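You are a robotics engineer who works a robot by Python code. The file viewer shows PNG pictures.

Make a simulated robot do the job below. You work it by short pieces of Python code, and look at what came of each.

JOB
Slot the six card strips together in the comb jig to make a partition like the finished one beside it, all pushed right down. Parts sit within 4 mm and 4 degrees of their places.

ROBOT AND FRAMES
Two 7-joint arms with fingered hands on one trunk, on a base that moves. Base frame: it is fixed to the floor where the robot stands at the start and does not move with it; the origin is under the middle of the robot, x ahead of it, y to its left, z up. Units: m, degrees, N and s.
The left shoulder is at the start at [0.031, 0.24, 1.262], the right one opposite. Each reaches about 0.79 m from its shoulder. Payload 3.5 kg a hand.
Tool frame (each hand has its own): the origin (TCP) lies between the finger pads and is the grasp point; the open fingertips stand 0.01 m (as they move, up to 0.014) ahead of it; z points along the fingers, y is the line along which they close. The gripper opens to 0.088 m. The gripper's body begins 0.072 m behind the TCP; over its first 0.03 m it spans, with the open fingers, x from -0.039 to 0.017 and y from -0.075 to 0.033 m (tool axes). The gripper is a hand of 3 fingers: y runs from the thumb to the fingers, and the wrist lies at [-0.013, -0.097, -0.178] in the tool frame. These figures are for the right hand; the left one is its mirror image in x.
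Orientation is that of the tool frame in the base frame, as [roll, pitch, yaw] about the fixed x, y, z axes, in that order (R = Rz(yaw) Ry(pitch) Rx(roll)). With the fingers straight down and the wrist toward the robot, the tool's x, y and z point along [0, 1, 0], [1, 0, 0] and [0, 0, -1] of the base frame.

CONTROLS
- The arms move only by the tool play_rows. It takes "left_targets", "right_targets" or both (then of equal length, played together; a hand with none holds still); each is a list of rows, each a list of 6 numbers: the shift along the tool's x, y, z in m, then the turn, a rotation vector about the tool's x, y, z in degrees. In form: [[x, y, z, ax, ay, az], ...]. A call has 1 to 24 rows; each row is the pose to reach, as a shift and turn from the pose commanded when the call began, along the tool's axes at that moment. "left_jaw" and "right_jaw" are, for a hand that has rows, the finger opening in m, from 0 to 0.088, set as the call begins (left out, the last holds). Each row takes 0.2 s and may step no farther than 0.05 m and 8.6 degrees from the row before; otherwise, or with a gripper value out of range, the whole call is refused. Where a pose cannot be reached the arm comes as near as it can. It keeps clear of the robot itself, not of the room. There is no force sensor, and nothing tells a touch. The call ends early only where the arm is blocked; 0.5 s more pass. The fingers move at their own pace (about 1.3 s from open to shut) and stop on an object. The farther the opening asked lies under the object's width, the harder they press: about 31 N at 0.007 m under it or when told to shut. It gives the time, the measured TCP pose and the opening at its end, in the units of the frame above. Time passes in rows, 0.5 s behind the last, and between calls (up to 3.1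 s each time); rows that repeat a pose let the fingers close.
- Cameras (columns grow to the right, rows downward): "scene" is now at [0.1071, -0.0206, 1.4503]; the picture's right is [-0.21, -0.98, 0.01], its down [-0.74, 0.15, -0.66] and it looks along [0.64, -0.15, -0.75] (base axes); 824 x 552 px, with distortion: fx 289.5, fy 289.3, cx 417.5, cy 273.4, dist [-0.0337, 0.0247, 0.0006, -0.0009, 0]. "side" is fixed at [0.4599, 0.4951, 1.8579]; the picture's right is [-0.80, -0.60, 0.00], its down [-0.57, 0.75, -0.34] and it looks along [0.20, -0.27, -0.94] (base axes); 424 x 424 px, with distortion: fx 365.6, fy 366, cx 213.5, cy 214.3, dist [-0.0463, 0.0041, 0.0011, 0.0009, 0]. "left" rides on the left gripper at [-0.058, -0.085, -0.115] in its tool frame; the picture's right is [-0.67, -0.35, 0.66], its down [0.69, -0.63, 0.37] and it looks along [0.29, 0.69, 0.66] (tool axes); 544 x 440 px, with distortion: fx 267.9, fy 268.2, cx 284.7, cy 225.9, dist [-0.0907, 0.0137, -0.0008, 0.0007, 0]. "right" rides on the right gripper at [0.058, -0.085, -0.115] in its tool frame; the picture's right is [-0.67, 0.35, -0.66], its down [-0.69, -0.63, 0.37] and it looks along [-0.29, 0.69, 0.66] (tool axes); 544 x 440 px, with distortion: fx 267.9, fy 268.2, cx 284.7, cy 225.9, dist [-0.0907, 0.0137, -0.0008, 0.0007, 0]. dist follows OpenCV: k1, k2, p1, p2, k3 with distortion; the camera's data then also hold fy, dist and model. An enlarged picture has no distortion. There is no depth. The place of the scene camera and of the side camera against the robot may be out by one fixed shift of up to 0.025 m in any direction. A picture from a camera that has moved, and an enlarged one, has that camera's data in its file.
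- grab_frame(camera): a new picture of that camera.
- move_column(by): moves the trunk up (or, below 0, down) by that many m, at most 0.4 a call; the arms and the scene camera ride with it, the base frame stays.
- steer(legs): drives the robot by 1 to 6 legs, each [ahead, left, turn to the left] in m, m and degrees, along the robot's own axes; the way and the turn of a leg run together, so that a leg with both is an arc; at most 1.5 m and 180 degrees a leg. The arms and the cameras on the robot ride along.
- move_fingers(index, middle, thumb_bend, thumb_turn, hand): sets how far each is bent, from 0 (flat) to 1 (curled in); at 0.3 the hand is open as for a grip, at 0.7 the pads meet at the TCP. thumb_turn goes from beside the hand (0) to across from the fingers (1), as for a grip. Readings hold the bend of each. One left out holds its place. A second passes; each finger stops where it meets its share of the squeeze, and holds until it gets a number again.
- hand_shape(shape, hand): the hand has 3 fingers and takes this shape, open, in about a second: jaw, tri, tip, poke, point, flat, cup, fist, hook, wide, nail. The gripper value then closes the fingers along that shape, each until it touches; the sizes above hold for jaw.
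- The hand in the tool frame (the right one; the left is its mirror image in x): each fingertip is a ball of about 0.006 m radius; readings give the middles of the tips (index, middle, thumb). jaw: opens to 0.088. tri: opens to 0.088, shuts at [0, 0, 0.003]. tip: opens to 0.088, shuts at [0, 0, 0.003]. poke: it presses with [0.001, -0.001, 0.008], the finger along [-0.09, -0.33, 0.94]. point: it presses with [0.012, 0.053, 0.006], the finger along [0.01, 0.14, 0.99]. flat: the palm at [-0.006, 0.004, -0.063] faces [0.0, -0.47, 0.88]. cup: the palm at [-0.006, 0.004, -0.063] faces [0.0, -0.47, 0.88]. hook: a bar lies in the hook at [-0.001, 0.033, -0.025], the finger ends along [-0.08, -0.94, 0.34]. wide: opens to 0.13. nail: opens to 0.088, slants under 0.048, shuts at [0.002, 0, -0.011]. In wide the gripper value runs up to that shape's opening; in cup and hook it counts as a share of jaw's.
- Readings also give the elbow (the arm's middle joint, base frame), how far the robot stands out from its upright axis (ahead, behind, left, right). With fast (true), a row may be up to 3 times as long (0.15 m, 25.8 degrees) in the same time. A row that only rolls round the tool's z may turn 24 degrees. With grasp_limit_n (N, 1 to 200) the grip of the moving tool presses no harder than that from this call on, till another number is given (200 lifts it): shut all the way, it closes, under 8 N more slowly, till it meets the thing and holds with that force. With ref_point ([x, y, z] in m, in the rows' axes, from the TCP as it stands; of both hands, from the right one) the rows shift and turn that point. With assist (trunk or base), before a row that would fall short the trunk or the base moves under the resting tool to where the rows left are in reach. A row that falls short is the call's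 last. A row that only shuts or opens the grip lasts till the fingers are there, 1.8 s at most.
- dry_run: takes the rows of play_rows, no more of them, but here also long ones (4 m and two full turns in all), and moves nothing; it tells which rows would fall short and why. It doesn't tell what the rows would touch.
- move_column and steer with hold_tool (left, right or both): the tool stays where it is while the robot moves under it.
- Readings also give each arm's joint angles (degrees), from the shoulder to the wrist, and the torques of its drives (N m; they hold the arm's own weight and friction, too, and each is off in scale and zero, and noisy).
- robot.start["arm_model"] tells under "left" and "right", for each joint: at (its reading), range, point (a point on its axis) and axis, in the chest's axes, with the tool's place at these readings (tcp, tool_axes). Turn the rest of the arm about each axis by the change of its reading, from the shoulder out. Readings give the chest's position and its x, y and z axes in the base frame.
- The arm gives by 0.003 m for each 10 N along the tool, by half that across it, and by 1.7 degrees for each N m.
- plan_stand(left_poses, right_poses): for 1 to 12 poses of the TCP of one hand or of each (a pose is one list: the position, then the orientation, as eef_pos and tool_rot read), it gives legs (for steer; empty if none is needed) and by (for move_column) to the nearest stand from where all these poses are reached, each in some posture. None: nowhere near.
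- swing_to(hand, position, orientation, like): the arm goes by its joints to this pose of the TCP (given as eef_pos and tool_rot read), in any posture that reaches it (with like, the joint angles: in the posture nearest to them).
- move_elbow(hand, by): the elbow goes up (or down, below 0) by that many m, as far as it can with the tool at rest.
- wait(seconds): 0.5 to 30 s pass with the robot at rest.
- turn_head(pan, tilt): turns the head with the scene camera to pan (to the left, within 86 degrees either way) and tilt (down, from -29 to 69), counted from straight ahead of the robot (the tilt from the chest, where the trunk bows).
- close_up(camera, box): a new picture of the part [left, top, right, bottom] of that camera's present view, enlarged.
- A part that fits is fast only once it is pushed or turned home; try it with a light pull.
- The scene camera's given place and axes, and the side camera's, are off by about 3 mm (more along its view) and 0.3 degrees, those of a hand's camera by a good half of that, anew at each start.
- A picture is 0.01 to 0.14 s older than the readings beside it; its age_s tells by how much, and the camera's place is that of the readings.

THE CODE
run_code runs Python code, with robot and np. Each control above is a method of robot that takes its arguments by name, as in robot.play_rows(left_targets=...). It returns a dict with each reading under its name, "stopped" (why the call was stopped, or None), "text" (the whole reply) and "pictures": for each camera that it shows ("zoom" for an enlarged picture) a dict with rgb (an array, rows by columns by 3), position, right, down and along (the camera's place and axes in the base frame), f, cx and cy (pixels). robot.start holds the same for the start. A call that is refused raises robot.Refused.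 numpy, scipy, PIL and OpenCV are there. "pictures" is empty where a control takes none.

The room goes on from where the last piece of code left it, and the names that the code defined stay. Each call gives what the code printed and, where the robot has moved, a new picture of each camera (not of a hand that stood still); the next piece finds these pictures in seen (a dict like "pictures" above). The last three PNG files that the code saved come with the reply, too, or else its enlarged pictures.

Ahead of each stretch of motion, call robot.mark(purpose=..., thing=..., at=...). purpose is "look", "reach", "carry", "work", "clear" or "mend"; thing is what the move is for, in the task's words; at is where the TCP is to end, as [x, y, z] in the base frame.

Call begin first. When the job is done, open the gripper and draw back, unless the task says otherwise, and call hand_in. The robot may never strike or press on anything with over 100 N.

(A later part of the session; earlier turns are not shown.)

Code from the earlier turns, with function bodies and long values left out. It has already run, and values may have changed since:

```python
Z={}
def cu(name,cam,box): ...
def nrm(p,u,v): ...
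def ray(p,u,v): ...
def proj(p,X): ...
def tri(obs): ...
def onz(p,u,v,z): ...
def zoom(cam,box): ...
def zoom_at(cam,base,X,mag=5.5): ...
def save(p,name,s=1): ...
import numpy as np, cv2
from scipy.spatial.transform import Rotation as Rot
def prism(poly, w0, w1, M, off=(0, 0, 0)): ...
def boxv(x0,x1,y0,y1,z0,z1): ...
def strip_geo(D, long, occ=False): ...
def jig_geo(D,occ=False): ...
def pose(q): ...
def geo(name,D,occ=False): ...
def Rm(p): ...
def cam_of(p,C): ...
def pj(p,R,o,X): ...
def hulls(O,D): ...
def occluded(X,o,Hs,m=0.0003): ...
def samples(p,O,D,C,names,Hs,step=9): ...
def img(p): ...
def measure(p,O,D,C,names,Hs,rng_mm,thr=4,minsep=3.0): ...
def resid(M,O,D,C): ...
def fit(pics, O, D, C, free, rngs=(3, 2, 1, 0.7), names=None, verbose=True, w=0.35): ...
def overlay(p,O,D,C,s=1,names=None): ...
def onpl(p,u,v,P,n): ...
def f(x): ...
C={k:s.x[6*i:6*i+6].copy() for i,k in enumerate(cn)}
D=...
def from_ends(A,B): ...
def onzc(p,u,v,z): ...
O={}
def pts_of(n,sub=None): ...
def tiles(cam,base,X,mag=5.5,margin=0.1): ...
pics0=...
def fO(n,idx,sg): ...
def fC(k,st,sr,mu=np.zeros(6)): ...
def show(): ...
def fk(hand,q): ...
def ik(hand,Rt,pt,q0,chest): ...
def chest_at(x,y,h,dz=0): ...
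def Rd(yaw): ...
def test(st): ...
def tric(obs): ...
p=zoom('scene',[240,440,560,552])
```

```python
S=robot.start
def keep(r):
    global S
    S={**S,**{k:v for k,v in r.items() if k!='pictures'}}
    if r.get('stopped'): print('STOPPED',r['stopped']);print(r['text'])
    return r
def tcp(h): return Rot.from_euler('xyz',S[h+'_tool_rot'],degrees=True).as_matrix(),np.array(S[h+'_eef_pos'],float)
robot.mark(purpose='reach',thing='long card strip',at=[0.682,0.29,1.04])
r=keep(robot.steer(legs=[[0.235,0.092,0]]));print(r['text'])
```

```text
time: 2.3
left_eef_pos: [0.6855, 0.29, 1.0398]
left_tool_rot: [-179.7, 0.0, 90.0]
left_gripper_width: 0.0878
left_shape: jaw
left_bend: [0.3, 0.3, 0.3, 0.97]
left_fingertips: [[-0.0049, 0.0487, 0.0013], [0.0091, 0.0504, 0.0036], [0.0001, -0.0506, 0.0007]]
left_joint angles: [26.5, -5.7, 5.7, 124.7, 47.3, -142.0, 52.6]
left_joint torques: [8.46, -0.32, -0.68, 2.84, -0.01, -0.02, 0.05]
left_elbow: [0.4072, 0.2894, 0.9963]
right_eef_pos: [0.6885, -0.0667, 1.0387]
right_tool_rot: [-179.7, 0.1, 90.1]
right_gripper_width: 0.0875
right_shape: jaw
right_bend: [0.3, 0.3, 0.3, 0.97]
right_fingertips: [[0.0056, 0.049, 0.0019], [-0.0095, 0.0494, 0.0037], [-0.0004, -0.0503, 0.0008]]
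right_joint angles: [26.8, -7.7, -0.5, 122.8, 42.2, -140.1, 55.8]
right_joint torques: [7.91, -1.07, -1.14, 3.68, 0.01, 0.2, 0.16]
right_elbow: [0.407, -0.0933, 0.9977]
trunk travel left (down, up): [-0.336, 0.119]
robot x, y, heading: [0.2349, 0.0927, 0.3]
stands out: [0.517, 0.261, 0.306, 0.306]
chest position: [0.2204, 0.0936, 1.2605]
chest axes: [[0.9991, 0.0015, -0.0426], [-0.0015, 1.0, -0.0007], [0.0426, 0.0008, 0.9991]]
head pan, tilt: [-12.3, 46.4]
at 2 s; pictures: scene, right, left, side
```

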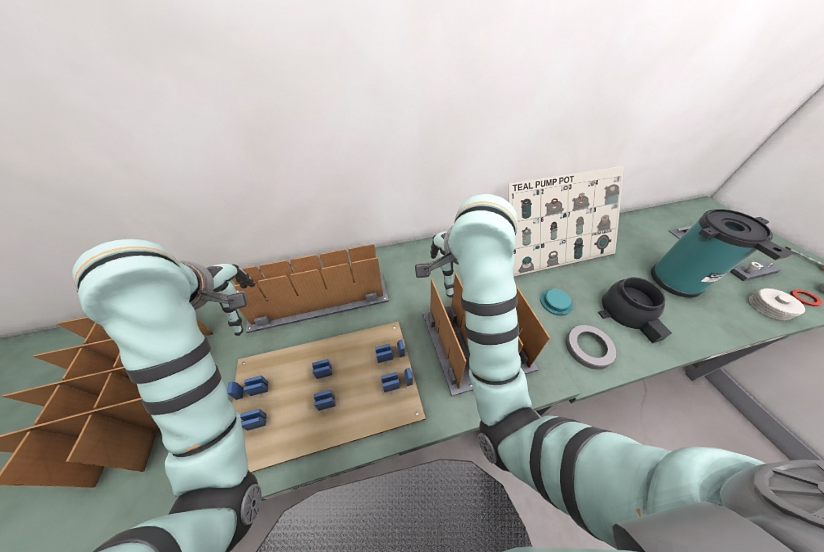

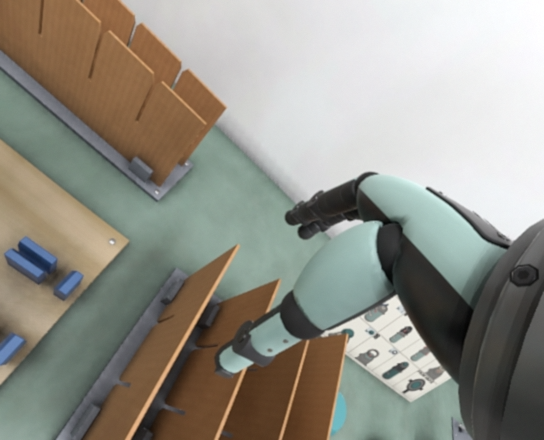

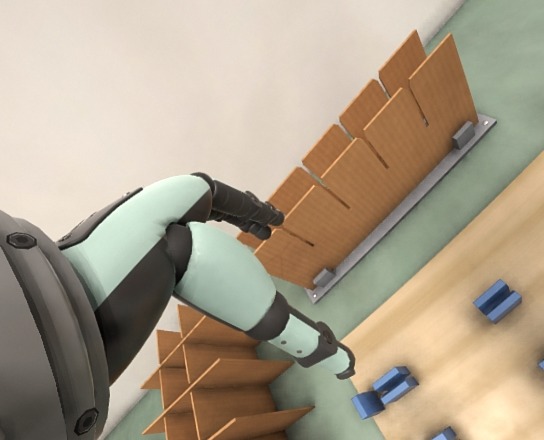

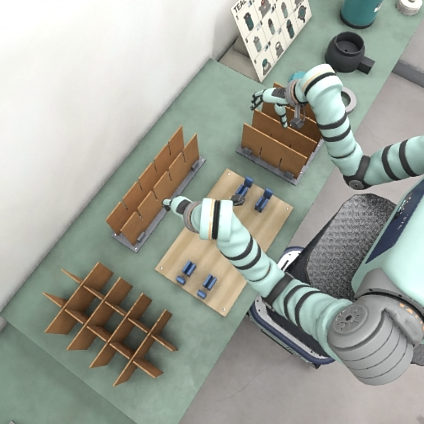

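```python
NS=[0]
MAG={'scene':5.0,'side':5.5,'left':2.6,'right':2.6}
def snap(cams,names):
    NS[0]+=1;out=[];X=np.concatenate([pts_of(n) for n in names]);ks=[]
    for cam in cams:
        b=robot.grab_frame(camera=cam)['pictures'][cam];k=cam+str(NS[0]);C[k]=np.zeros(6);ks.append(k)
        for p in tiles(cam,b,X,MAG[cam]): p['keys']=[cam,k];out.append(p)
    return out,ks
def fK(ks): 
    f=[]
    for k in ks: f+=fC(k,*((.0001,.0001) if k.startswith('side') else (.0015,.004)))
    return f
def showK(ks):
    for k in ks: print(k,(C[k][:3]*1000).round(2),np.degrees(C[k][3:]).round(2))
pics1,ks1=snap(['scene','side','left','right'],list(O));print(len(pics1))
M,sd=fit(pics1,O,D,C,fK(ks1),rngs=(4,3,2,1,.7));showK(ks1)
# joint refit with both stands
fr=fO('jig',[0,1,2,5],[.01,.01,.01,.05])
for n in O:
    if n!='jig': fr+=fO(n,[0,1,2,3,5],[.01,.01,.003,.05,.05])
k0=[c+'_0' for c in['left','right','scene']]
for k in k0:C[k]=np.zeros(6)
for p in pics0:
    if p['cam']!='side': p['keys']=[p['cam'],p['cam']+'_0']
fr+=fC('scene',.015,.004)+fC('side',.015,.004)+fC('left',.001,.002)+fC('right',.001,.002)
for k in k0+[k for k in ks1 if not k.startswith('side')]: fr+=fC(k,.0005,.0015)
D['p']=0.072
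M,sd=fit(pics0+pics1,O,D,C,fr+[('D',k,None,None,.001) for k in D if k!='p'],rngs=(1,.7,.6));show();showK(list(C))
print({k:round(float(v)*1000,2) for k,v in D.items()})
```

```text
20
n 4885 of 6606 med px 0.09 med mm 0.05
scene1 [-0.88  0.17  0.52] [ 0.03 -0.01  0.01]
side1 [-0.01  0.   -0.01] [-0.  0.  0.]
left1 [ 0.86 -0.54 -1.1 ] [ 0.02  0.09 -0.06]
right1 [-0.08 -0.52  0.3 ] [ 0.11  0.1  -0.06]
n 10656 of 13812 med px 0.1 med mm 0.05
L0 [841.3 224.6 937.8] [ 1.64  0.   93.74]
L1 [892.4 228.  937.9] [-1.77  0.   93.74]
S0 [655.7 -73.6 937.9] [-1.81  0.    3.74]
S1 [ 659.7 -133.5  937.8] [-1.83  0.    3.75]
S2 [ 663.5 -193.5  937.8] [-1.82  0.    3.73]
S3 [ 667.5 -253.5  937.8] [-1.83  0.    3.72]
jig [617.3 210.  787.8] [0.   0.   3.74]
scene [ -0.3  -12.99   1.58] [-0.11 -0.15  0.04]
side [  0.09 -12.54   3.86] [ 0.11  0.02 -0.02]
left [0.75 0.15 0.49] [ 0.05  0.06 -0.1 ]
right [ 0.23 -0.51 -0.5 ] [ 0.03 -0.08  0.04]
scene1 [-0.38  0.02  0.25] [-0.01 -0.01  0.  ]
side1 [-0.01  0.   -0.01] [-0.  0.  0.]
left1 [ 0.24 -0.29 -0.51] [ 0.02  0.07 -0.04]
right1 [-0.13 -0.15  0.21] [ 0.05  0.03 -0.02]
left_0 [-0.24  0.23  0.29] [ 0.01 -0.03 -0.02]
right_0 [ 0.15  0.24 -0.05] [-0.04 -0.07  0.05]
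scene_0 [ 0.38 -0.04 -0.25] [-0.01 -0.01  0.  ]
{'p': 72.0, 'LL': 356.28, 'LS': 212.11, 'H': 150.15, 't': 3.04, 'ws': 4.05, 'cw': 4.3, 'ch': 7.09, 'sd': 73.0, 'vb': 144.1, 'wi': 2.09, 'wo': 11.99, 'wt': 4.98, 'hb': 36.8, 'hc': 6.06, 'lb': 18.0, 'si': 179.18, 'so': 192.08, 'st': 184.24, 'hs': 41.74, 'sc': 9.77, 'sw': 11.97}
at 2 s; pictures: 071_zoom.png, 072_zoom.png, 073_zoom.png
```

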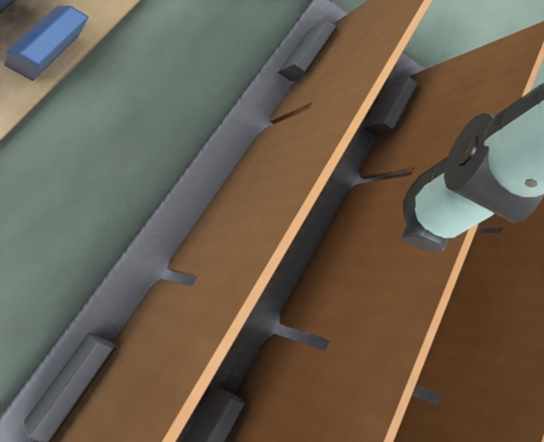

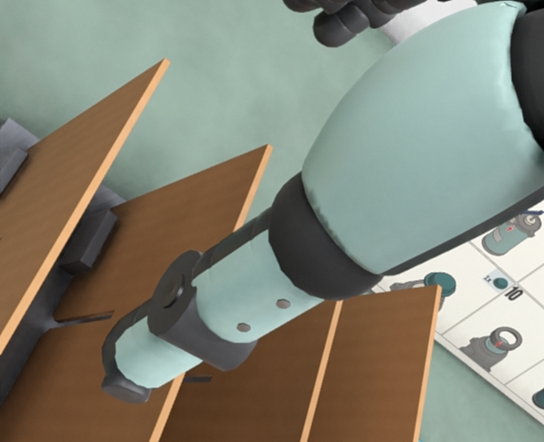

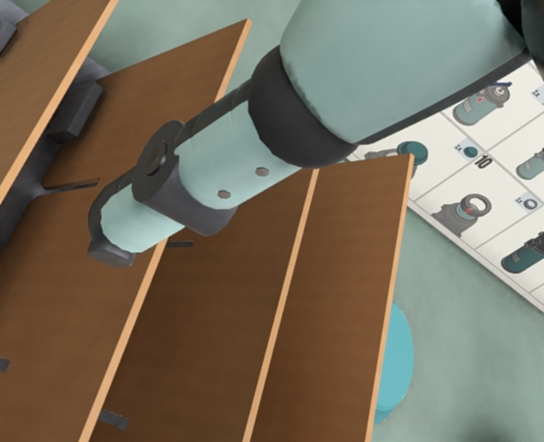

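```python
def path(start,wps,blend=0.03,vmax=0.04,n=None,ease=(0.3,0.4)):
    R0,p0=start
    Q=[np.zeros(6)]+[np.r_[p-p0,Rot.from_matrix(R0.T@R).as_rotvec()*0.3] for R,p in wps]
    bl=blend if np.ndim(blend) else [blend]*len(Q)
    P=[Q[0]]
    for i in range(1,len(Q)-1):
        a,b=Q[i-1]-Q[i],Q[i+1]-Q[i];la,lb=np.linalg.norm(a),np.linalg.norm(b)
        A=Q[i]+a/la*min(bl[i-1],la*(.5 if i>1 else .9));B=Q[i]+b/lb*min(bl[i-1],lb*(.5 if i<len(Q)-2 else .9))
        P+=[(1-t)**2*A+2*t*(1-t)*Q[i]+t*t*B for t in np.linspace(0,1,15)]
    P=np.array(P+[Q[-1]]);s=np.r_[0,np.cumsum(np.linalg.norm(np.diff(P,axis=0),axis=1))]
    tt=np.linspace(0,1,401);v=np.minimum(np.sin(np.pi/2*np.clip(tt/max(ease[0],1e-6),0,1)),np.sin(np.pi/2*np.clip((1-tt)/max(ease[1],1e-6),0,1)));c=np.cumsum(v);c=(c-c[0])/(c[-1]-c[0])
    n=n or int(np.clip(np.ceil(s[-1]/v.mean()/vmax),2,24))
    si=np.interp(np.arange(1,n+1)/n,tt,c)*s[-1]
    W=np.stack([np.interp(si,s,P[:,j]) for j in range(6)],1)
    return [[*map(float,R0.T@w[:3]),*map(float,np.degrees(w[3:]/0.3))] for w in W]
def strip_tool(q,long,depth=0.02):
    R,t=pose(q);return R@np.diag([1,-1,-1] if long else [-1,1,-1]),t+R@[0,0,-depth]
def up(T,d): return T[0],T[1]-T[0][:,2]*d
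def brief(h):
    print(h,'t',S['time'],S[h+'_eef_pos'],S[h+'_tool_rot'],'w',S[h+'_gripper_width'],'q',S[h+'_joint angles'],'tq',S[h+'_joint torques'])
def play(h,rows,jaw=None,**kw):
    a={h+'_targets':rows}
    if jaw is not None:a[h+'_jaw']=jaw
    r=keep(robot.play_rows(**a,**kw));brief(h);return r
G=strip_tool(O['L0'],True)
rows=path(tcp('left'),[up(G,0.065),G],blend=0.04,vmax=0.035);print(len(rows))
print(robot.dry_run(left_targets=rows)['text'])
robot.mark(purpose='reach',thing='near long card strip',at=list(map(float,G[1])))
r=play('left',rows,0.028);print(G[1],Rot.from_matrix(G[0]).as_euler('xyz',degrees=True),S['left_fingertips'])
```

```text
10
every row is in reach
left fingertips at the last pose, as now bent (base frame): [[0.888, 0.223, 0.917], [0.888, 0.237, 0.916], [0.788, 0.221, 0.921]]
left t 5.1 [0.8385, 0.2254, 0.9211] [-178.4, 0.0, 94.0] w 0.0276 q [43.4, 11.6, -19.6, 71.6, 33.1, -88.3, 58.0] tq [13.89, 2.37, 2.23, 3.82, -0.25, -0.06, 0.02]
[0.8407 0.2245 0.9178] [-178.3577    0.       93.7403] [[-0.0054, 0.0203, 0.003], [0.0099, 0.0194, 0.0043], [0.0004, -0.0212, 0.002]]
at 5 s; pictures: scene, left, side
```

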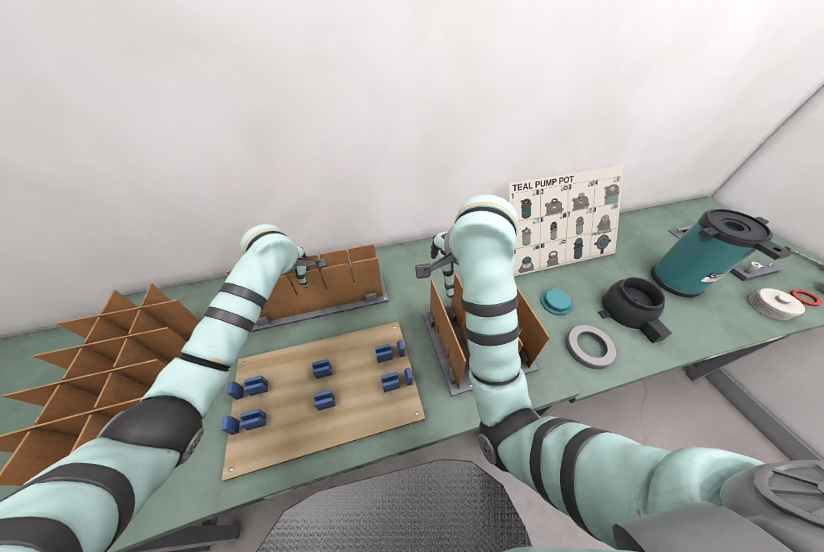

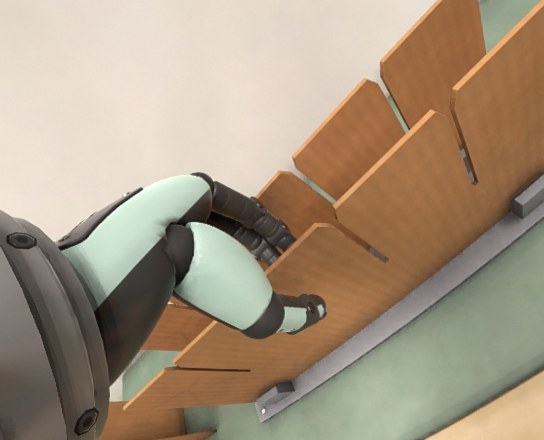

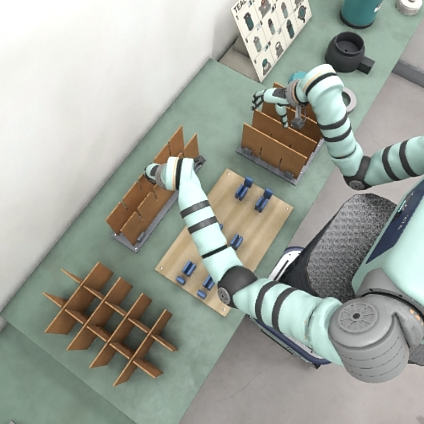

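```python
HE={}
for h in['left','right']:
    p=Z['0'+h];Rt=Rot.from_euler('xyz',robot.start[h+'_tool_rot'],degrees=True).as_matrix();pt=np.array(robot.start[h+'_eef_pos'])
    HE[h]=(Rt.T@Rm(p),Rt.T@(p['position']-pt));print(HE[h])
def tool_from(pics,h,corr=True):
    p=[p for p in pics if p['cam']==h][0];R,o=cam_of(p,C) if corr else (Rm(p),np.array(p['position']))
    Rc,tc=HE[h]
    if corr: tc=tc+Rc@C[h][:3];Rc=Rc@Rot.from_rotvec(C[h][3:]).as_matrix()
    Rt=R@Rc.T;return Rt,o-Rt@tc
def pT(T): return (T[1]*1000).round(1),Rot.from_matrix(T[0]).as_euler('xyz',degrees=True).round(2)
pics,ks=snap(['scene','side','left'],['L0','L1','jig'])
M,sd=fit(pics,O,D,C,fK(ks),rngs=(3,2,1,.7));showK(ks)
print('vis',pT(tool_from(pics,'left')),'read',pT(tool_from(pics,'left',False)),'goal',pT(G))
print(robot.grab_frame(camera='left')['text'])
save(np.zeros((8,8,3),np.uint8),'nil')
```

```text
(array([[-0.6699,  0.6862,  0.2834],
       [-0.3498, -0.6285,  0.6947],
       [ 0.6549,  0.3662,  0.6611]]), array([-0.0587, -0.0832, -0.1143]))
(array([[-0.6698, -0.6852, -0.2861],
       [ 0.3457, -0.6287,  0.6965],
       [-0.6572,  0.3676,  0.658 ]]), array([ 0.057 , -0.0855, -0.1144]))
n 2920 of 3840 med px 0.1 med mm 0.041
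scene2 [ 0.78  0.23 -0.26] [-0.03 -0.02 -0.02]
side2 [-0. -0. -0.] [0. 0. 0.]
left2 [ 0.82  1.33 -1.43] [-0.01 -0.05 -0.1 ]
vis (array([837.4, 227. , 921.2]), array([-178.53,    0.  ,   94.13])) read (array([836.6, 225.6, 922.6]), array([-178.47,   -0.02,   94.03])) goal (array([840.7, 224.5, 917.8]), array([-178.36,    0.  ,   93.74]))
taken
at 5 s; pictures: nil.png
```

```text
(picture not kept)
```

```python
for h,sg in[('left',-1),('right',1)]: HE[h]=(HE[h][0],np.array([sg*0.058,-0.085,-0.115]))
robot.mark(purpose='reach',thing='near long card strip',at=S['left_eef_pos'])
r=play('left',[[0,0,0,0,0,0]],0.0,grasp_limit_n=20);print(S['left_fingertips'],S['left_bend'])
def locate(n,h,cams,others,rngs=(4,3,2,1,.7),extra=[]):
    pics,ks=snap(cams,[n]+others)
    M,sd=fit(pics,O,D,C,fO(n,range(6),[.01]*3+[.05]*3)+extra+fK(ks),rngs=rngs)
    print(n,(O[n][:3]*1000).round(1),np.degrees(O[n][3:]).round(2),'sd',(sd[:3]*1000).round(2),np.degrees(sd[3:6]).round(2))
    T=tool_from(pics,h);R,t=pose(O[n]);IH=(T[0].T@R,T[0].T@(t-T[1]))
    print('tool vis',pT(T),'in hand',pT(IH))
    return pics,T,IH
pics,T,IH=locate('L0','left',['scene','side','left'],['L1','jig'])
save(overlay([p for p in pics if p['cam']=='left'][0],O,D,C,1.5),'a')
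```

```text
left t 6.6 [0.8381, 0.2239, 0.9217] [-178.4, 0.0, 94.0] w 0.0 q [43.3, 11.6, -19.6, 72.0, 33.1, -88.6, 58.1] tq [13.15, 2.1, 2.01, 3.72, -0.29, 0.05, 0.01]
[[-0.0071, 0.0017, 0.0031], [0.0099, 0.0023, 0.0037], [0.0008, -0.0077, 0.0019]] [0.71, 0.71, 0.68, 1.0]
n 2551 of 3906 med px 0.13 med mm 0.054
L0 [838.1 224.9 938.1] [ 0.6  -0.1  93.82] sd [0.18 0.16 0.24] [0.09 0.11 0.08]
tool vis (array([838.2, 226. , 921.3]), array([-178.54,    0.  ,   94.13])) in hand (array([ -1.1,  -0.7, -16.8]), array([179.14,   0.11,   0.31]))
at 7 s; pictures: scene, left, side, a.png
```

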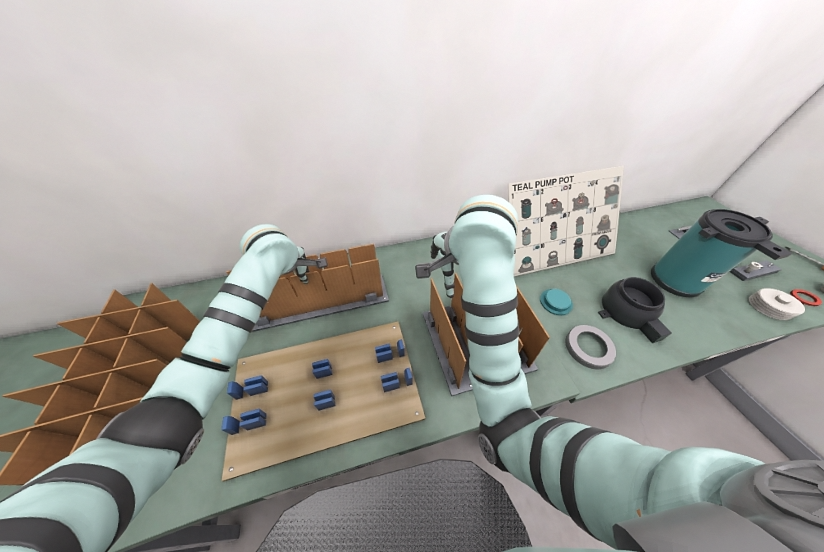

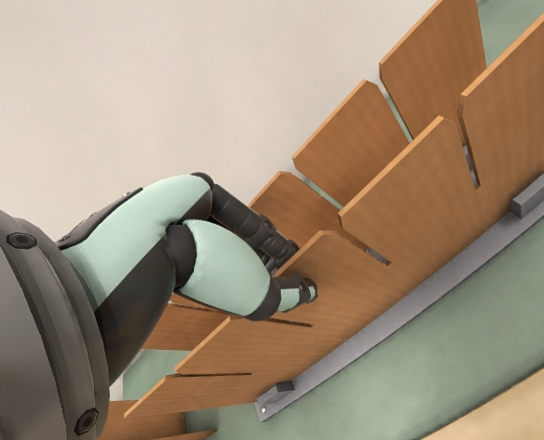

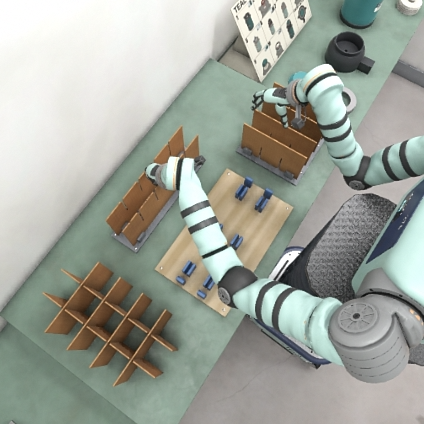

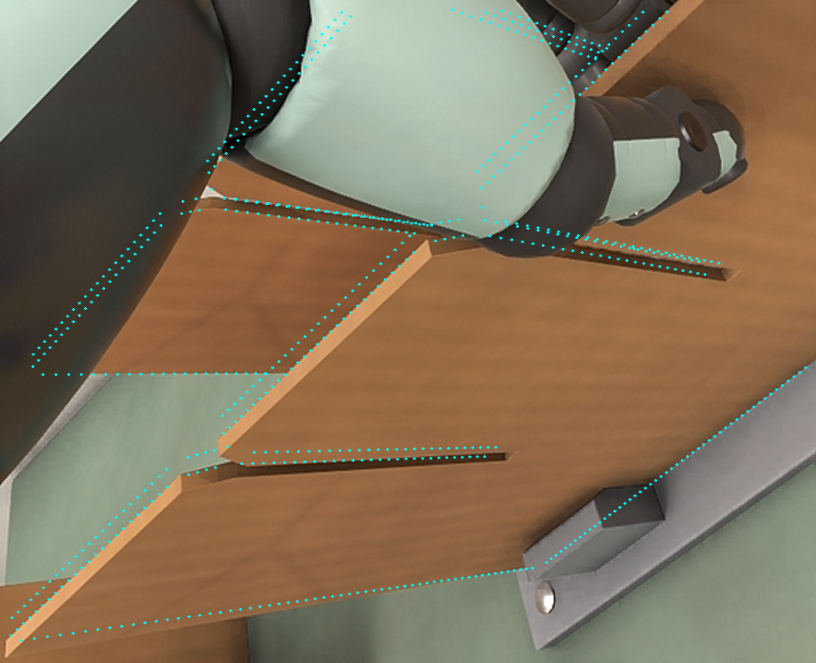

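```python
D['sd']=0.076
def score(pics,names):
    Hs=hulls(O,D);M=[m for p in pics for m in measure(p,O,D,C,names,Hs,0.8)]
    if not M: return 0
    r=np.concatenate(resid(M,O,D,C));return int((np.abs(r)<0.6).sum())
def refit(pics,ks,n,starts,others=None,extra=[]):
    best=None
    for q in starts:
        O[n]=np.array(q,float)
        fit(pics,O,D,C,fO(n,range(6),[.01]*3+[.05]*3),rngs=(3,1.5,.8),names=[n],verbose=False)
        s=score(pics,[n])
        if best is None or s>best[0]: best=(s,O[n].copy())
        print(s,end=' ')
    O[n]=best[1]
    M,sd=fit(pics,O,D,C,fO(n,range(6),[.01]*3+[.05]*3)+extra+fK(ks),rngs=(1.2,.8,.6))
    print(n,(O[n][:3]*1000).round(1),np.degrees(O[n][3:]).round(2),'sd',(sd[:3]*1000).round(2),np.degrees(sd[3:6]).round(2),'score',score(pics,[n]))
def q_of(R,t): return np.r_[t,Rot.from_matrix(R).as_euler('xyz')]
def variants(q,tops=(0,-.003,.003),bots=(0,)):
    R,t=pose(q);out=[]
    for a in tops:
        for b in bots: out.append(q_of(R@Rot.from_euler('x',(b-a)/0.15).as_matrix(),t+R[:,1]*a))
    return out
def inhand(n,pics,h):
    T=tool_from(pics,h);R,t=pose(O[n]);IH=(T[0].T@R,T[0].T@(t-T[1]));print('tool vis',pT(T),'in hand',pT(IH));return T,IH
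ks=sorted({p['keys'][1] for p in pics})
refit(pics,ks,'L0',variants(O['L0']));T,IH=inhand('L0',pics,'left');showK(ks)
save(overlay([p for p in pics if p['cam']=='left'][0],O,D,C,1.5),'a')
```

```text
631 731 1312 n 3031 of 3914 med px 0.1 med mm 0.041
L0 [835.2 224.2 937.9] [-0.55 -0.04 93.79] sd [0.15 0.14 0.2 ] [0.08 0.08 0.06] score 1314
tool vis (array([838.2, 226.1, 921.3]), array([-178.56,   -0.01,   94.12])) in hand (array([ -1.6,  -3.5, -16.5]), array([178.01,   0.05,   0.34]))
left3 [ 1.02  1.59 -0.6 ] [-0.03 -0.05 -0.02]
scene3 [ 0.56  0.22 -0.35] [-0.01 -0.02 -0.01]
side3 [-0. -0. -0.] [-0.  0.  0.]
at 7 s; pictures: a.png
```

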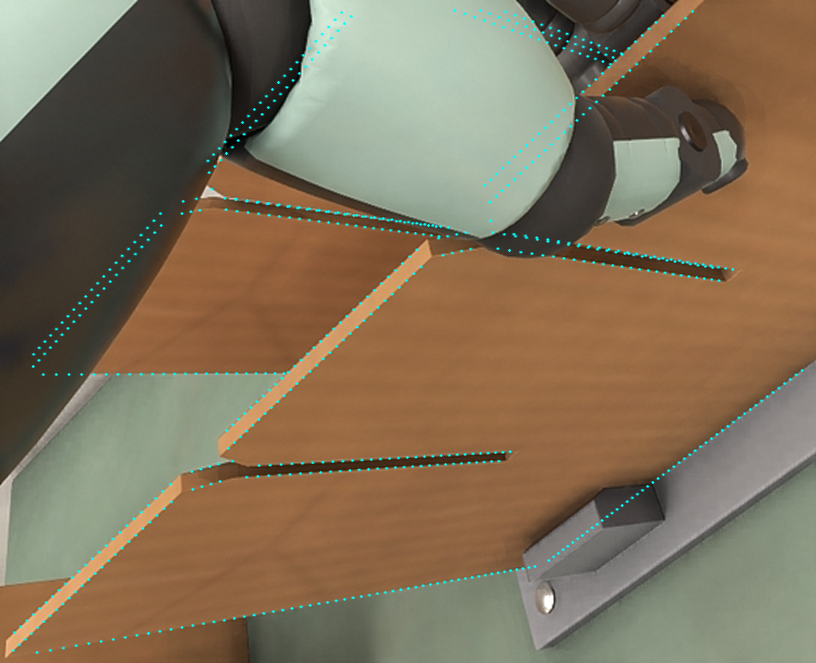

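```python
def jig_slot(n,k,dz=0.):
    Rj,tj=pose(O['jig'])
    if n[0]=='L': return Rj@Rot.from_euler('z',90,degrees=True).as_matrix(),tj+Rj@[(k-.5)*D['p'],0,D['H']+dz]
    return Rj,tj+Rj@[0,(k-1.5)*D['p'],D['H']+dz]
def tool_for(P,IH):
    R=P[0]@IH[0].T;return R,P[1]-R@IH[1]
Rs,ts=pose(O['L0'])
w1=tool_for((Rs,ts+Rs[:,2]*0.075),IH);w2=tool_for(jig_slot('L',0,0.072),IH);w3=tool_for(jig_slot('L',0,0.052),IH)
rows=path(T,[w1,w2,w3],blend=[0.035,0.03],vmax=0.03);print(len(rows))
d=robot.dry_run(left_targets=rows)['text'];print(d)
if d.startswith('every row'):
    robot.mark(purpose='carry',thing='near long card strip',at=list(map(float,w3[1])))
    r=play('left',rows);print(pT(w3),S['left_fingertips'])
    def relocate(n,h,IH,others,cams=None,tops=(0,-.003,.003),bots=(0,-.004,.004)):
        Tr=tcp(h);O[n]=q_of(Tr[0]@IH[0],Tr[1]+Tr[0]@IH[1])
        pics,ks=snap(cams or['scene','side',h],[n]+others)
        fit(pics,O,D,C,fK(ks),rngs=(3,1.5,.8),names=others,verbose=False)
        Tv=tool_from(pics,h);q=q_of(Tv[0]@IH[0],Tv[1]+Tv[0]@IH[1])
        refit(pics,ks,n,variants(q,tops,bots));T,IH=inhand(n,pics,h)
        return pics,T,IH
    pics,T,IH=relocate('L0','left',IH,['L1','jig'],tops=(0,))
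    def in_jig(n):
        Rj,tj=pose(O['jig']);R,t=pose(O[n]);L=(D['LL'] if n[0]=='L' else D['LS'])/2
        P=(np.array([[-L,0,0],[L,0,0],[-L,0,-D['H']],[L,0,-D['H']]])@R.T+t-tj)@Rj
        print(n,'corners in jig (mm): top',(P[:2]*1000).round(1).tolist(),'bottom',(P[2:]*1000).round(1).tolist())
    in_jig('L0')
    def sheet(pics,name,cams,over=True,w=3,maxn=6):
        ims=[cv2.resize(overlay(p,O,D,C) if over else p['rgb'],(544,440)) for p in pics if p['cam'] in cams][:maxn]
        while len(ims)%w: ims.append(np.zeros_like(ims[0]))
        save(np.vstack([np.hstack(ims[i:i+w]) for i in range(0,len(ims),w)]),name)
    sheet(pics,'a',['left'])
```

```text
15
every row is in reach
left fingertips at the last pose, as now bent (base frame): [[0.587, 0.203, 0.969], [0.587, 0.22, 0.969], [0.576, 0.209, 0.971]]
left t 10.0 [0.584, 0.2097, 0.9721] [-177.8, -0.2, 94.0] w 0.0 q [13.9, 13.3, -31.9, 134.9, 50.4, -143.1, 95.3] tq [5.52, -0.51, 1.64, 3.05, -0.24, -0.29, -0.01]
(array([584.2, 209.5, 973.3]), array([-178.01,    0.03,   94.08])) [[-0.0045, 0.0033, 0.0028], [0.0099, 0.0023, 0.0037], [-0.0008, -0.007, 0.002]]
130 90 139 n 1563 of 2864 med px 0.11 med mm 0.061
L0 [584.  207.5 989.6] [ 6.54  0.11 95.53] sd [0.25 0.3  0.72] [0.28 0.17 0.09] score 158
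tool vis (array([583.4, 209.8, 973.7]), array([-177.86,   -0.17,   94.04])) in hand (array([ -2.2,  -0.2, -16. ]), array([-175.6 ,   -0.33,   -1.48]))
L0 corners in jig (mm): top [[-27.9, -178.4, 202.1], [-39.0, 177.8, 201.5]] bottom [[-45.0, -179.2, 53.0], [-56.1, 176.9, 52.3]]
at 10 s; pictures: scene, left, side, a.png
```

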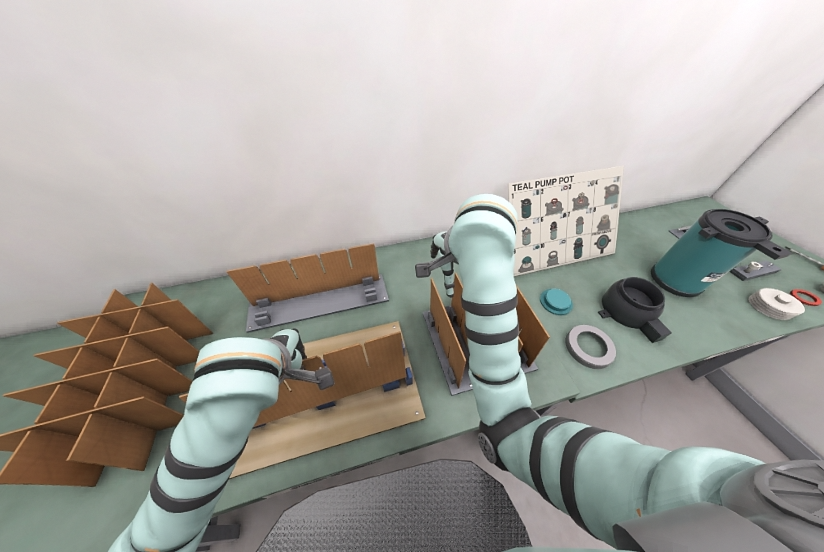

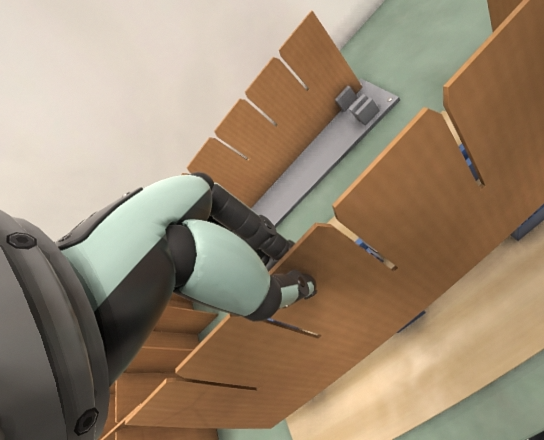

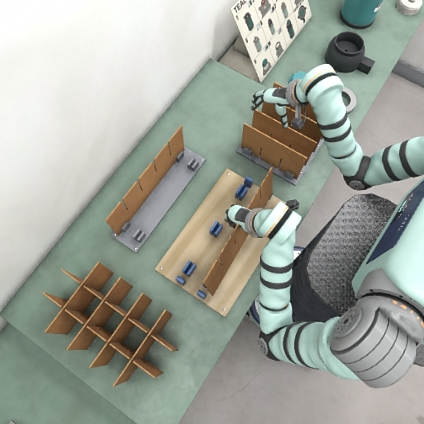

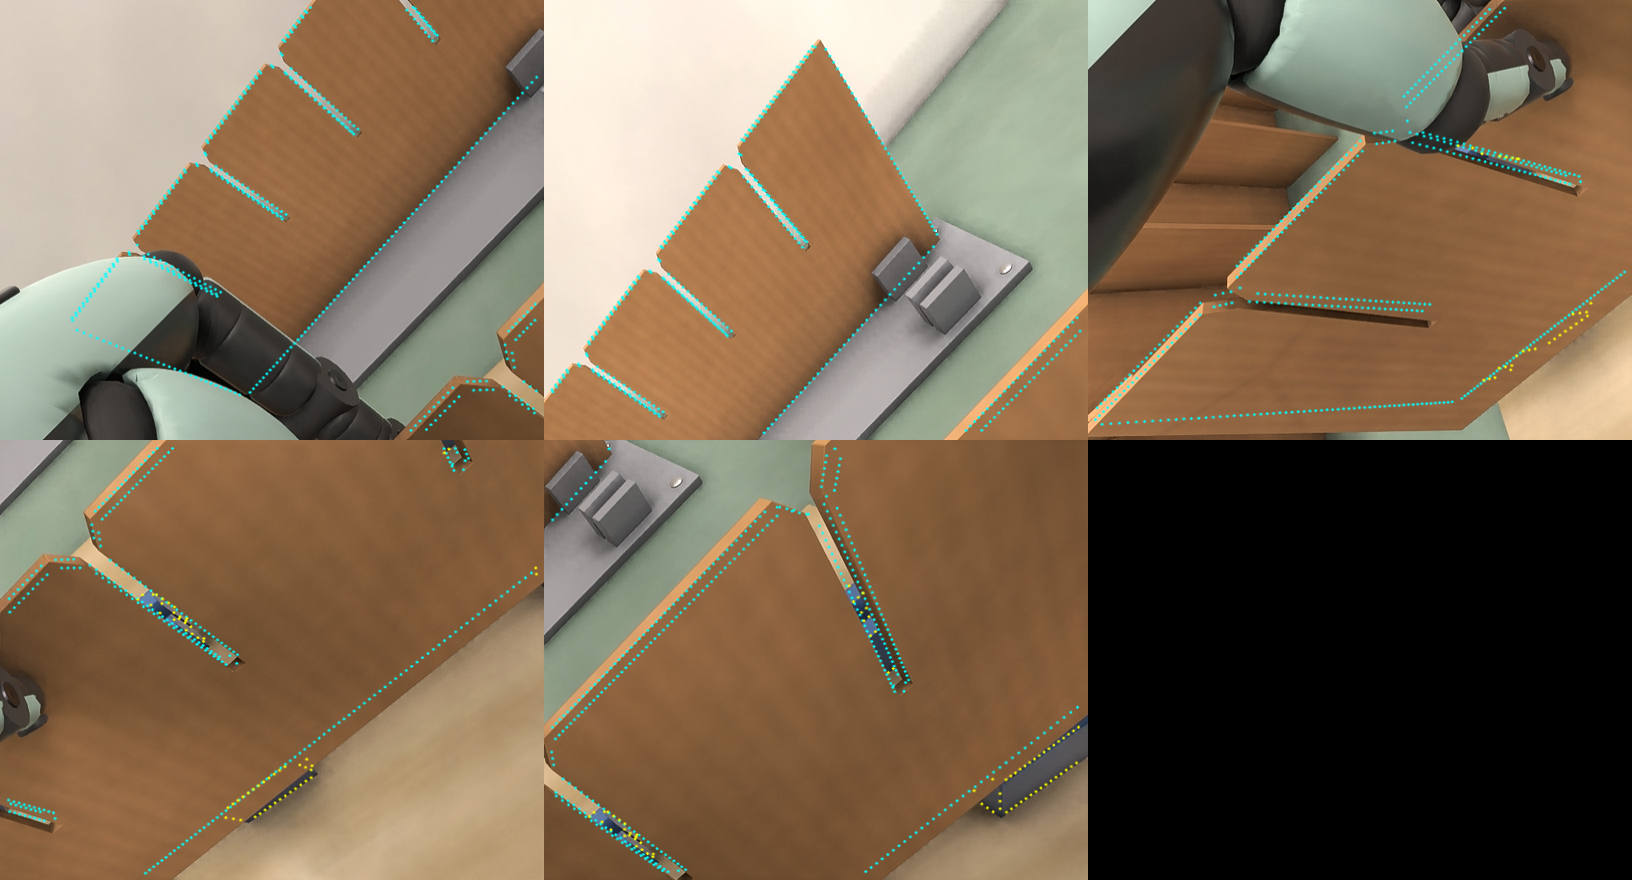

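```python
from scipy.ndimage import distance_transform_edt
def brown(p):
    if '_b' not in p:
        c=img(p);p['_b']=(c[...,0]>c[...,2]*1.75)&(c[...,0]>c[...,1]*1.3)
    return p['_b']
def edge_dt(p):
    if '_d' not in p:
        c=img(p);g=np.sqrt(sum(cv2.Sobel(c[...,k],cv2.CV_32F,1,0)**2+cv2.Sobel(c[...,k],cv2.CV_32F,0,1)**2 for k in range(3)))/8
        e=(g>5)&(cv2.dilate(brown(p).astype(np.uint8),np.ones((5,5),np.uint8))>0)
        p['_d']=distance_transform_edt(~e).astype(np.float32) if e.any() else np.full(e.shape,99,np.float32)
    return p['_d']
def coarse(pics,n,q0,grid,top=4,pivot=(0,0,-.02)):
    E=geo(n,D);ln=np.linalg.norm(E[:,1]-E[:,0],axis=1);E=E[ln>.02]
    X=np.concatenate([e[0]+(e[1]-e[0])*((np.arange(k)+.5)/k)[:,None] for e in E for k in[int(np.linalg.norm(e[1]-e[0])/.012)]])
    R,t=pose(q0);pv=np.array(pivot);g=np.array(np.meshgrid(*grid,indexing='ij')).reshape(len(grid),-1).T # tilt,roll,yaw deg, dy mm
    Rs=R@Rot.from_euler('xyz',g[:,:3],degrees=True).as_matrix();ts=t+R@pv-Rs@pv+R[:,1]*g[:,3:4]*1e-3
    W=np.einsum('gij,nj->gni',Rs,X)+ts[:,None];sc=np.zeros(len(g))
    for p in pics:
        Rc,o=cam_of(p,C);uv=pj(p,Rc,o,W);d=edge_dt(p);h,w=d.shape
        u=np.round(uv[...,0]).clip(-1,w).astype(int);v=np.round(uv[...,1]).clip(-1,h).astype(int);ok=(u>=0)&(u<w)&(v>=0)&(v<h)
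        mm=d[v.clip(0,h-1),u.clip(0,w-1)]*np.linalg.norm(t-o)/p['f']*1000
        sc+=(ok*np.exp(-(mm/1.0)**2)).sum(1)
    i=np.argsort(-sc)[:top];print('coarse',[(g[j].tolist(),int(sc[j])) for j in i])
    return [q_of(Rs[j],ts[j]) for j in i]
ks=sorted({p['keys'][1] for p in pics})
q0=q_of(T[0]@np.diag([1,-1,-1]),T[1]+T[0]@[-.0016,-.002,-.0165])
import time;t0=time.time()
st=coarse(pics,'L0',q0,[np.arange(-14,14.1,1),[-1,0,1],np.arange(-10,10.1,1),[-2,0,2]]);print(time.time()-t0)
refit(pics,ks,'L0',st);T,IH=inhand('L0',pics,'left');in_jig('L0');sheet(pics,'a',['left']);sheet(pics,'b',['side','scene'],maxn=9)
```

```text
coarse [([8.0, 0.0, 3.0, 0.0], 455), ([8.0, 1.0, 2.0, 0.0], 446), ([8.0, 1.0, 3.0, 0.0], 445), ([7.0, 0.0, 3.0, 0.0], 436)]
3.7712478637695312
738 736 738 738 n 2283 of 2840 med px 0.11 med mm 0.051
L0 [585.2 207.9 990.2] [ 9.49  0.05 96.65] sd [0.14 0.24 0.46] [0.06 0.1  0.04] score 1006
tool vis (array([584. , 210. , 973.4]), array([-177.82,   -0.05,   94.04])) in hand (array([ -2.1,   0.4, -16.8]), array([-172.68,   -0.19,   -2.61]))
L0 corners in jig (mm): top [[-23.1, -177.9, 202.6], [-41.2, 177.9, 202.3]] bottom [[-47.8, -179.3, 54.5], [-65.9, 176.5, 54.2]]
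at 10 s; pictures: a.png, b.png
```

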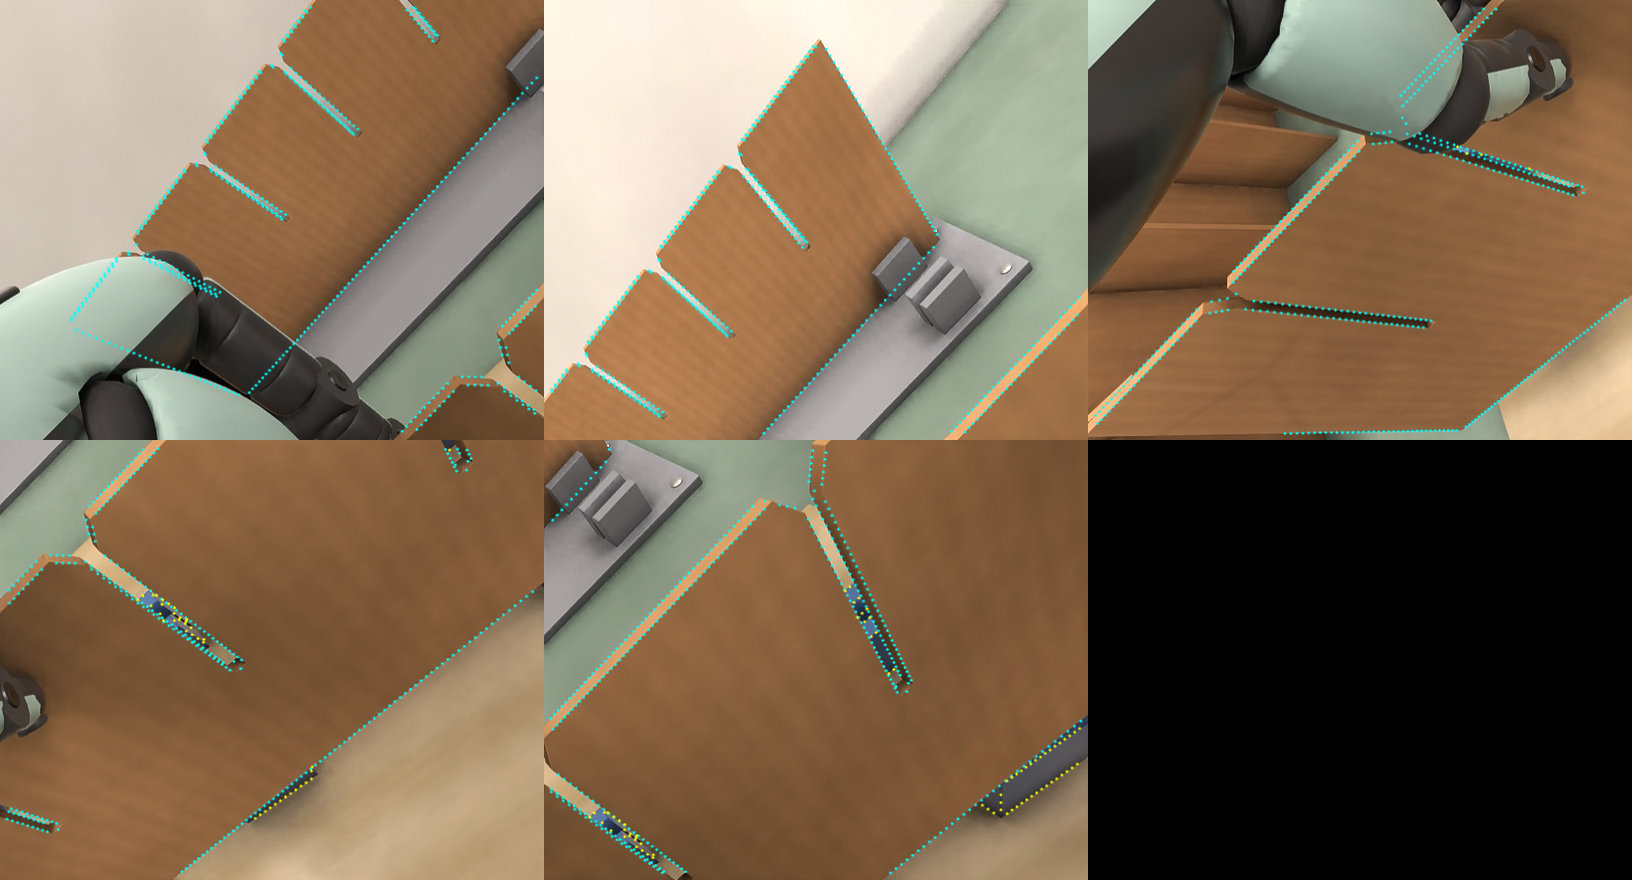

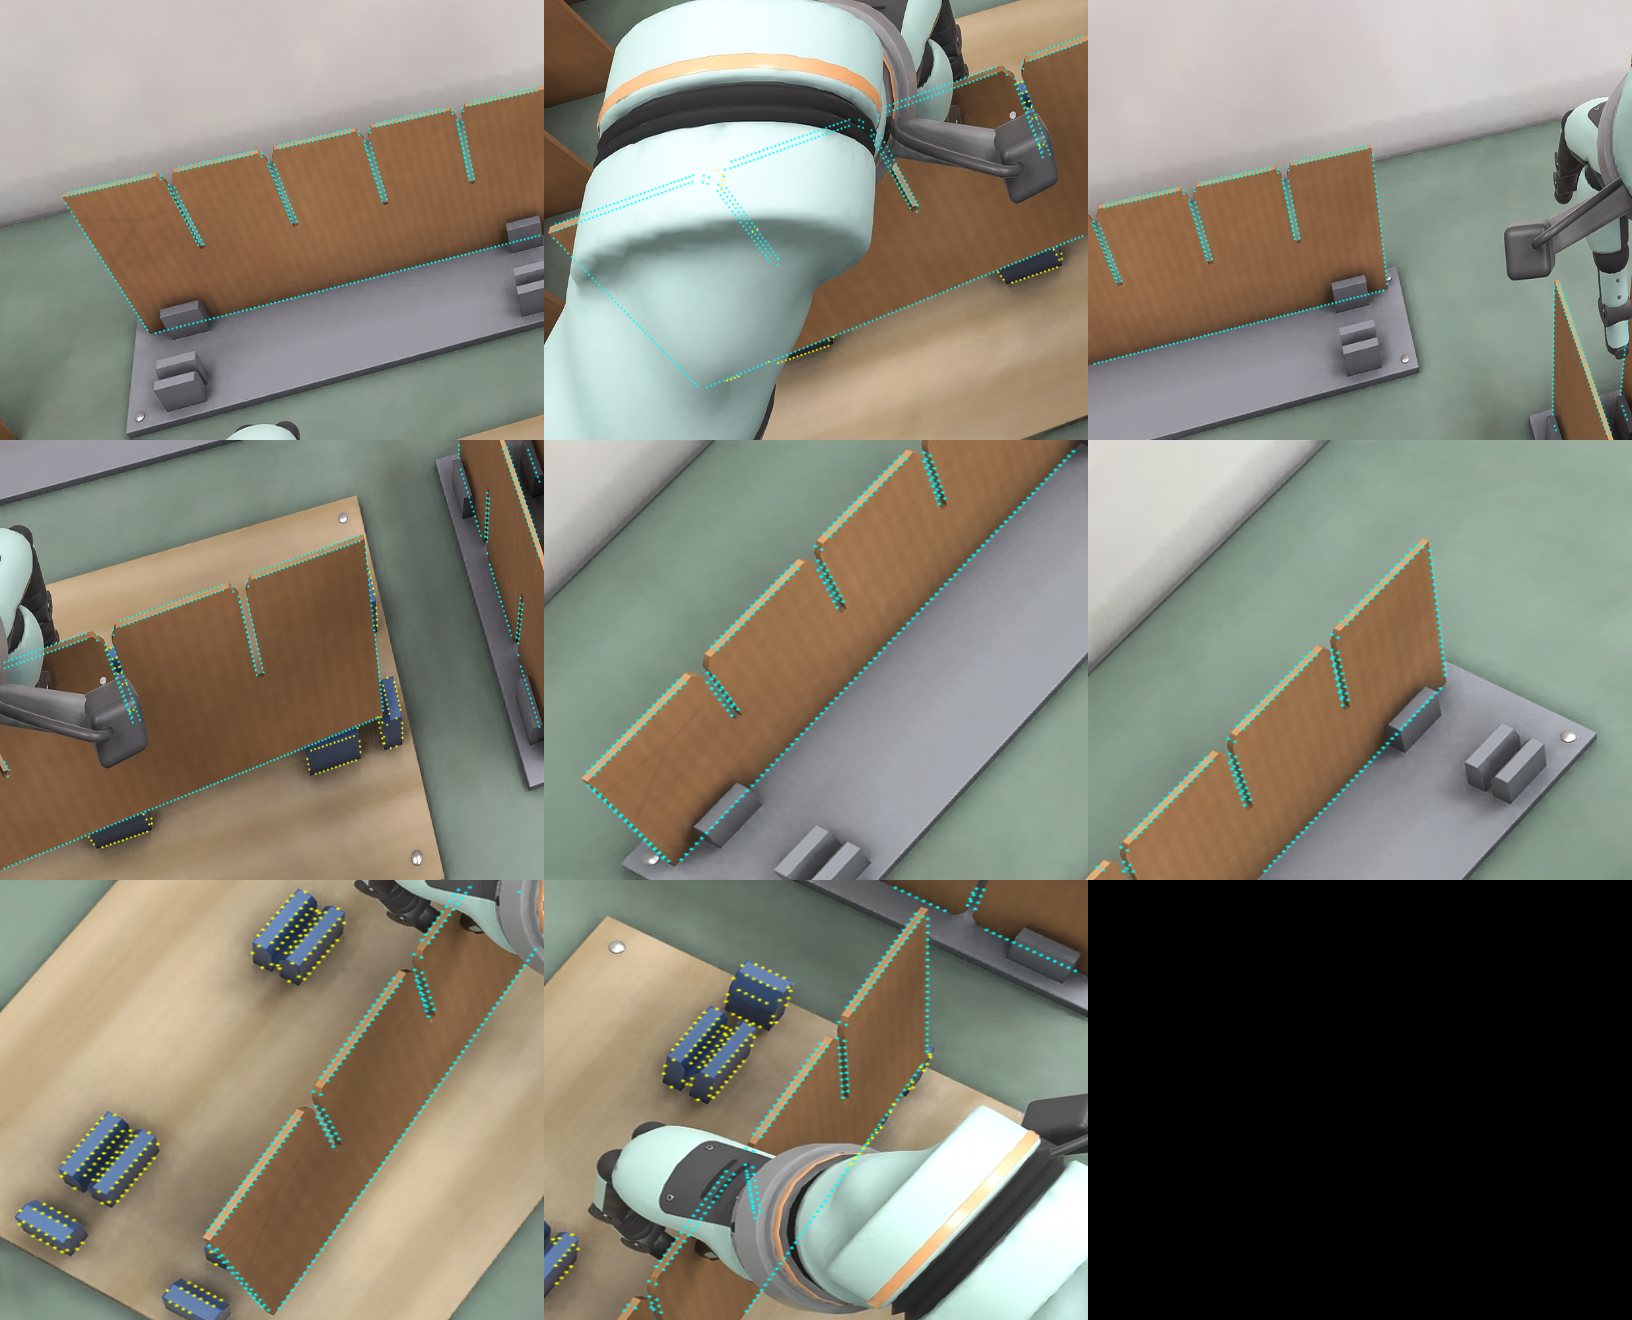

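```python
def relocate(n,h,IH,others,cams=None,grid=None):
    Tr=tcp(h);O[n]=q_of(Tr[0]@IH[0],Tr[1]+Tr[0]@IH[1])
    pics,ks=snap(cams or['scene','side',h],[n]+others)
    fit(pics,O,D,C,fK(ks),rngs=(3,1.5,.8),names=others,verbose=False)
    Tv=tool_from(pics,h);q=q_of(Tv[0]@IH[0],Tv[1]+Tv[0]@IH[1])
    st=coarse(pics,n,q,grid or[np.arange(-6,6.1,.75),[-1,0,1],np.arange(-4,4.1,.8),[-1.5,0,1.5]],top=3)
    refit(pics,ks,n,st);T,IH=inhand(n,pics,h);in_jig(n)
    return pics,T,IH
w=tool_for(jig_slot('L',0,0.047),IH)
rows=path(T,[w],n=5)
d=robot.dry_run(left_targets=rows)['text'];print(d,pT(w))
if d.startswith('every row'):
    robot.mark(purpose='carry',thing='near long card strip',at=list(map(float,w[1])))
    r=play('left',rows);print(S['left_fingertips'])
    pics,T,IH=relocate('L0','left',IH,['L1','jig']);sheet(pics,'a',['left'])
```

```text
every row is in reach
left fingertips at the last pose, as now bent (base frame): [[0.587, 0.205, 0.965], [0.587, 0.22, 0.965], [0.577, 0.208, 0.964]] (array([583.1, 210. , 968.2]), array([172.7 ,  -0.52,  91.18]))
left t 11.4 [0.5827, 0.2085, 0.9673] [172.6, -0.4, 90.9] w 0.0 q [14.3, 25.2, -41.8, 138.1, 35.9, -125.2, 93.7] tq [5.12, 1.41, 1.97, 3.5, -0.45, -0.17, 0.06]
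[[-0.0049, 0.002, 0.003], [0.0095, 0.0022, 0.0039], [-0.0008, -0.007, 0.002]]
coarse [([0.75, 0.0, 0.7999999999999989, 0.0], 516), ([1.5, 0.0, 0.7999999999999989, 0.0], 511), ([1.5, 0.0, -8.881784197001252e-16, 0.0], 495)]
1118 1118 1120 n 2596 of 3386 med px 0.11 med mm 0.046
L0 [582.5 208.3 984.3] [ 0.7   0.28 94.11] sd [0.12 0.23 0.35] [0.05 0.08 0.04] score 1222
tool vis (array([583.9, 210.6, 967.6]), array([172.74,  -0.47,  91.05])) in hand (array([ -2.1,   0.6, -16.8]), array([-172.03,   -0.35,   -3.13]))
L0 corners in jig (mm): top [[-33.7, -177.5, 197.3], [-36.0, 178.7, 195.6]] bottom [[-35.6, -178.3, 47.2], [-37.8, 178.0, 45.5]]
at 11 s; pictures: scene, left, side, a.png
```

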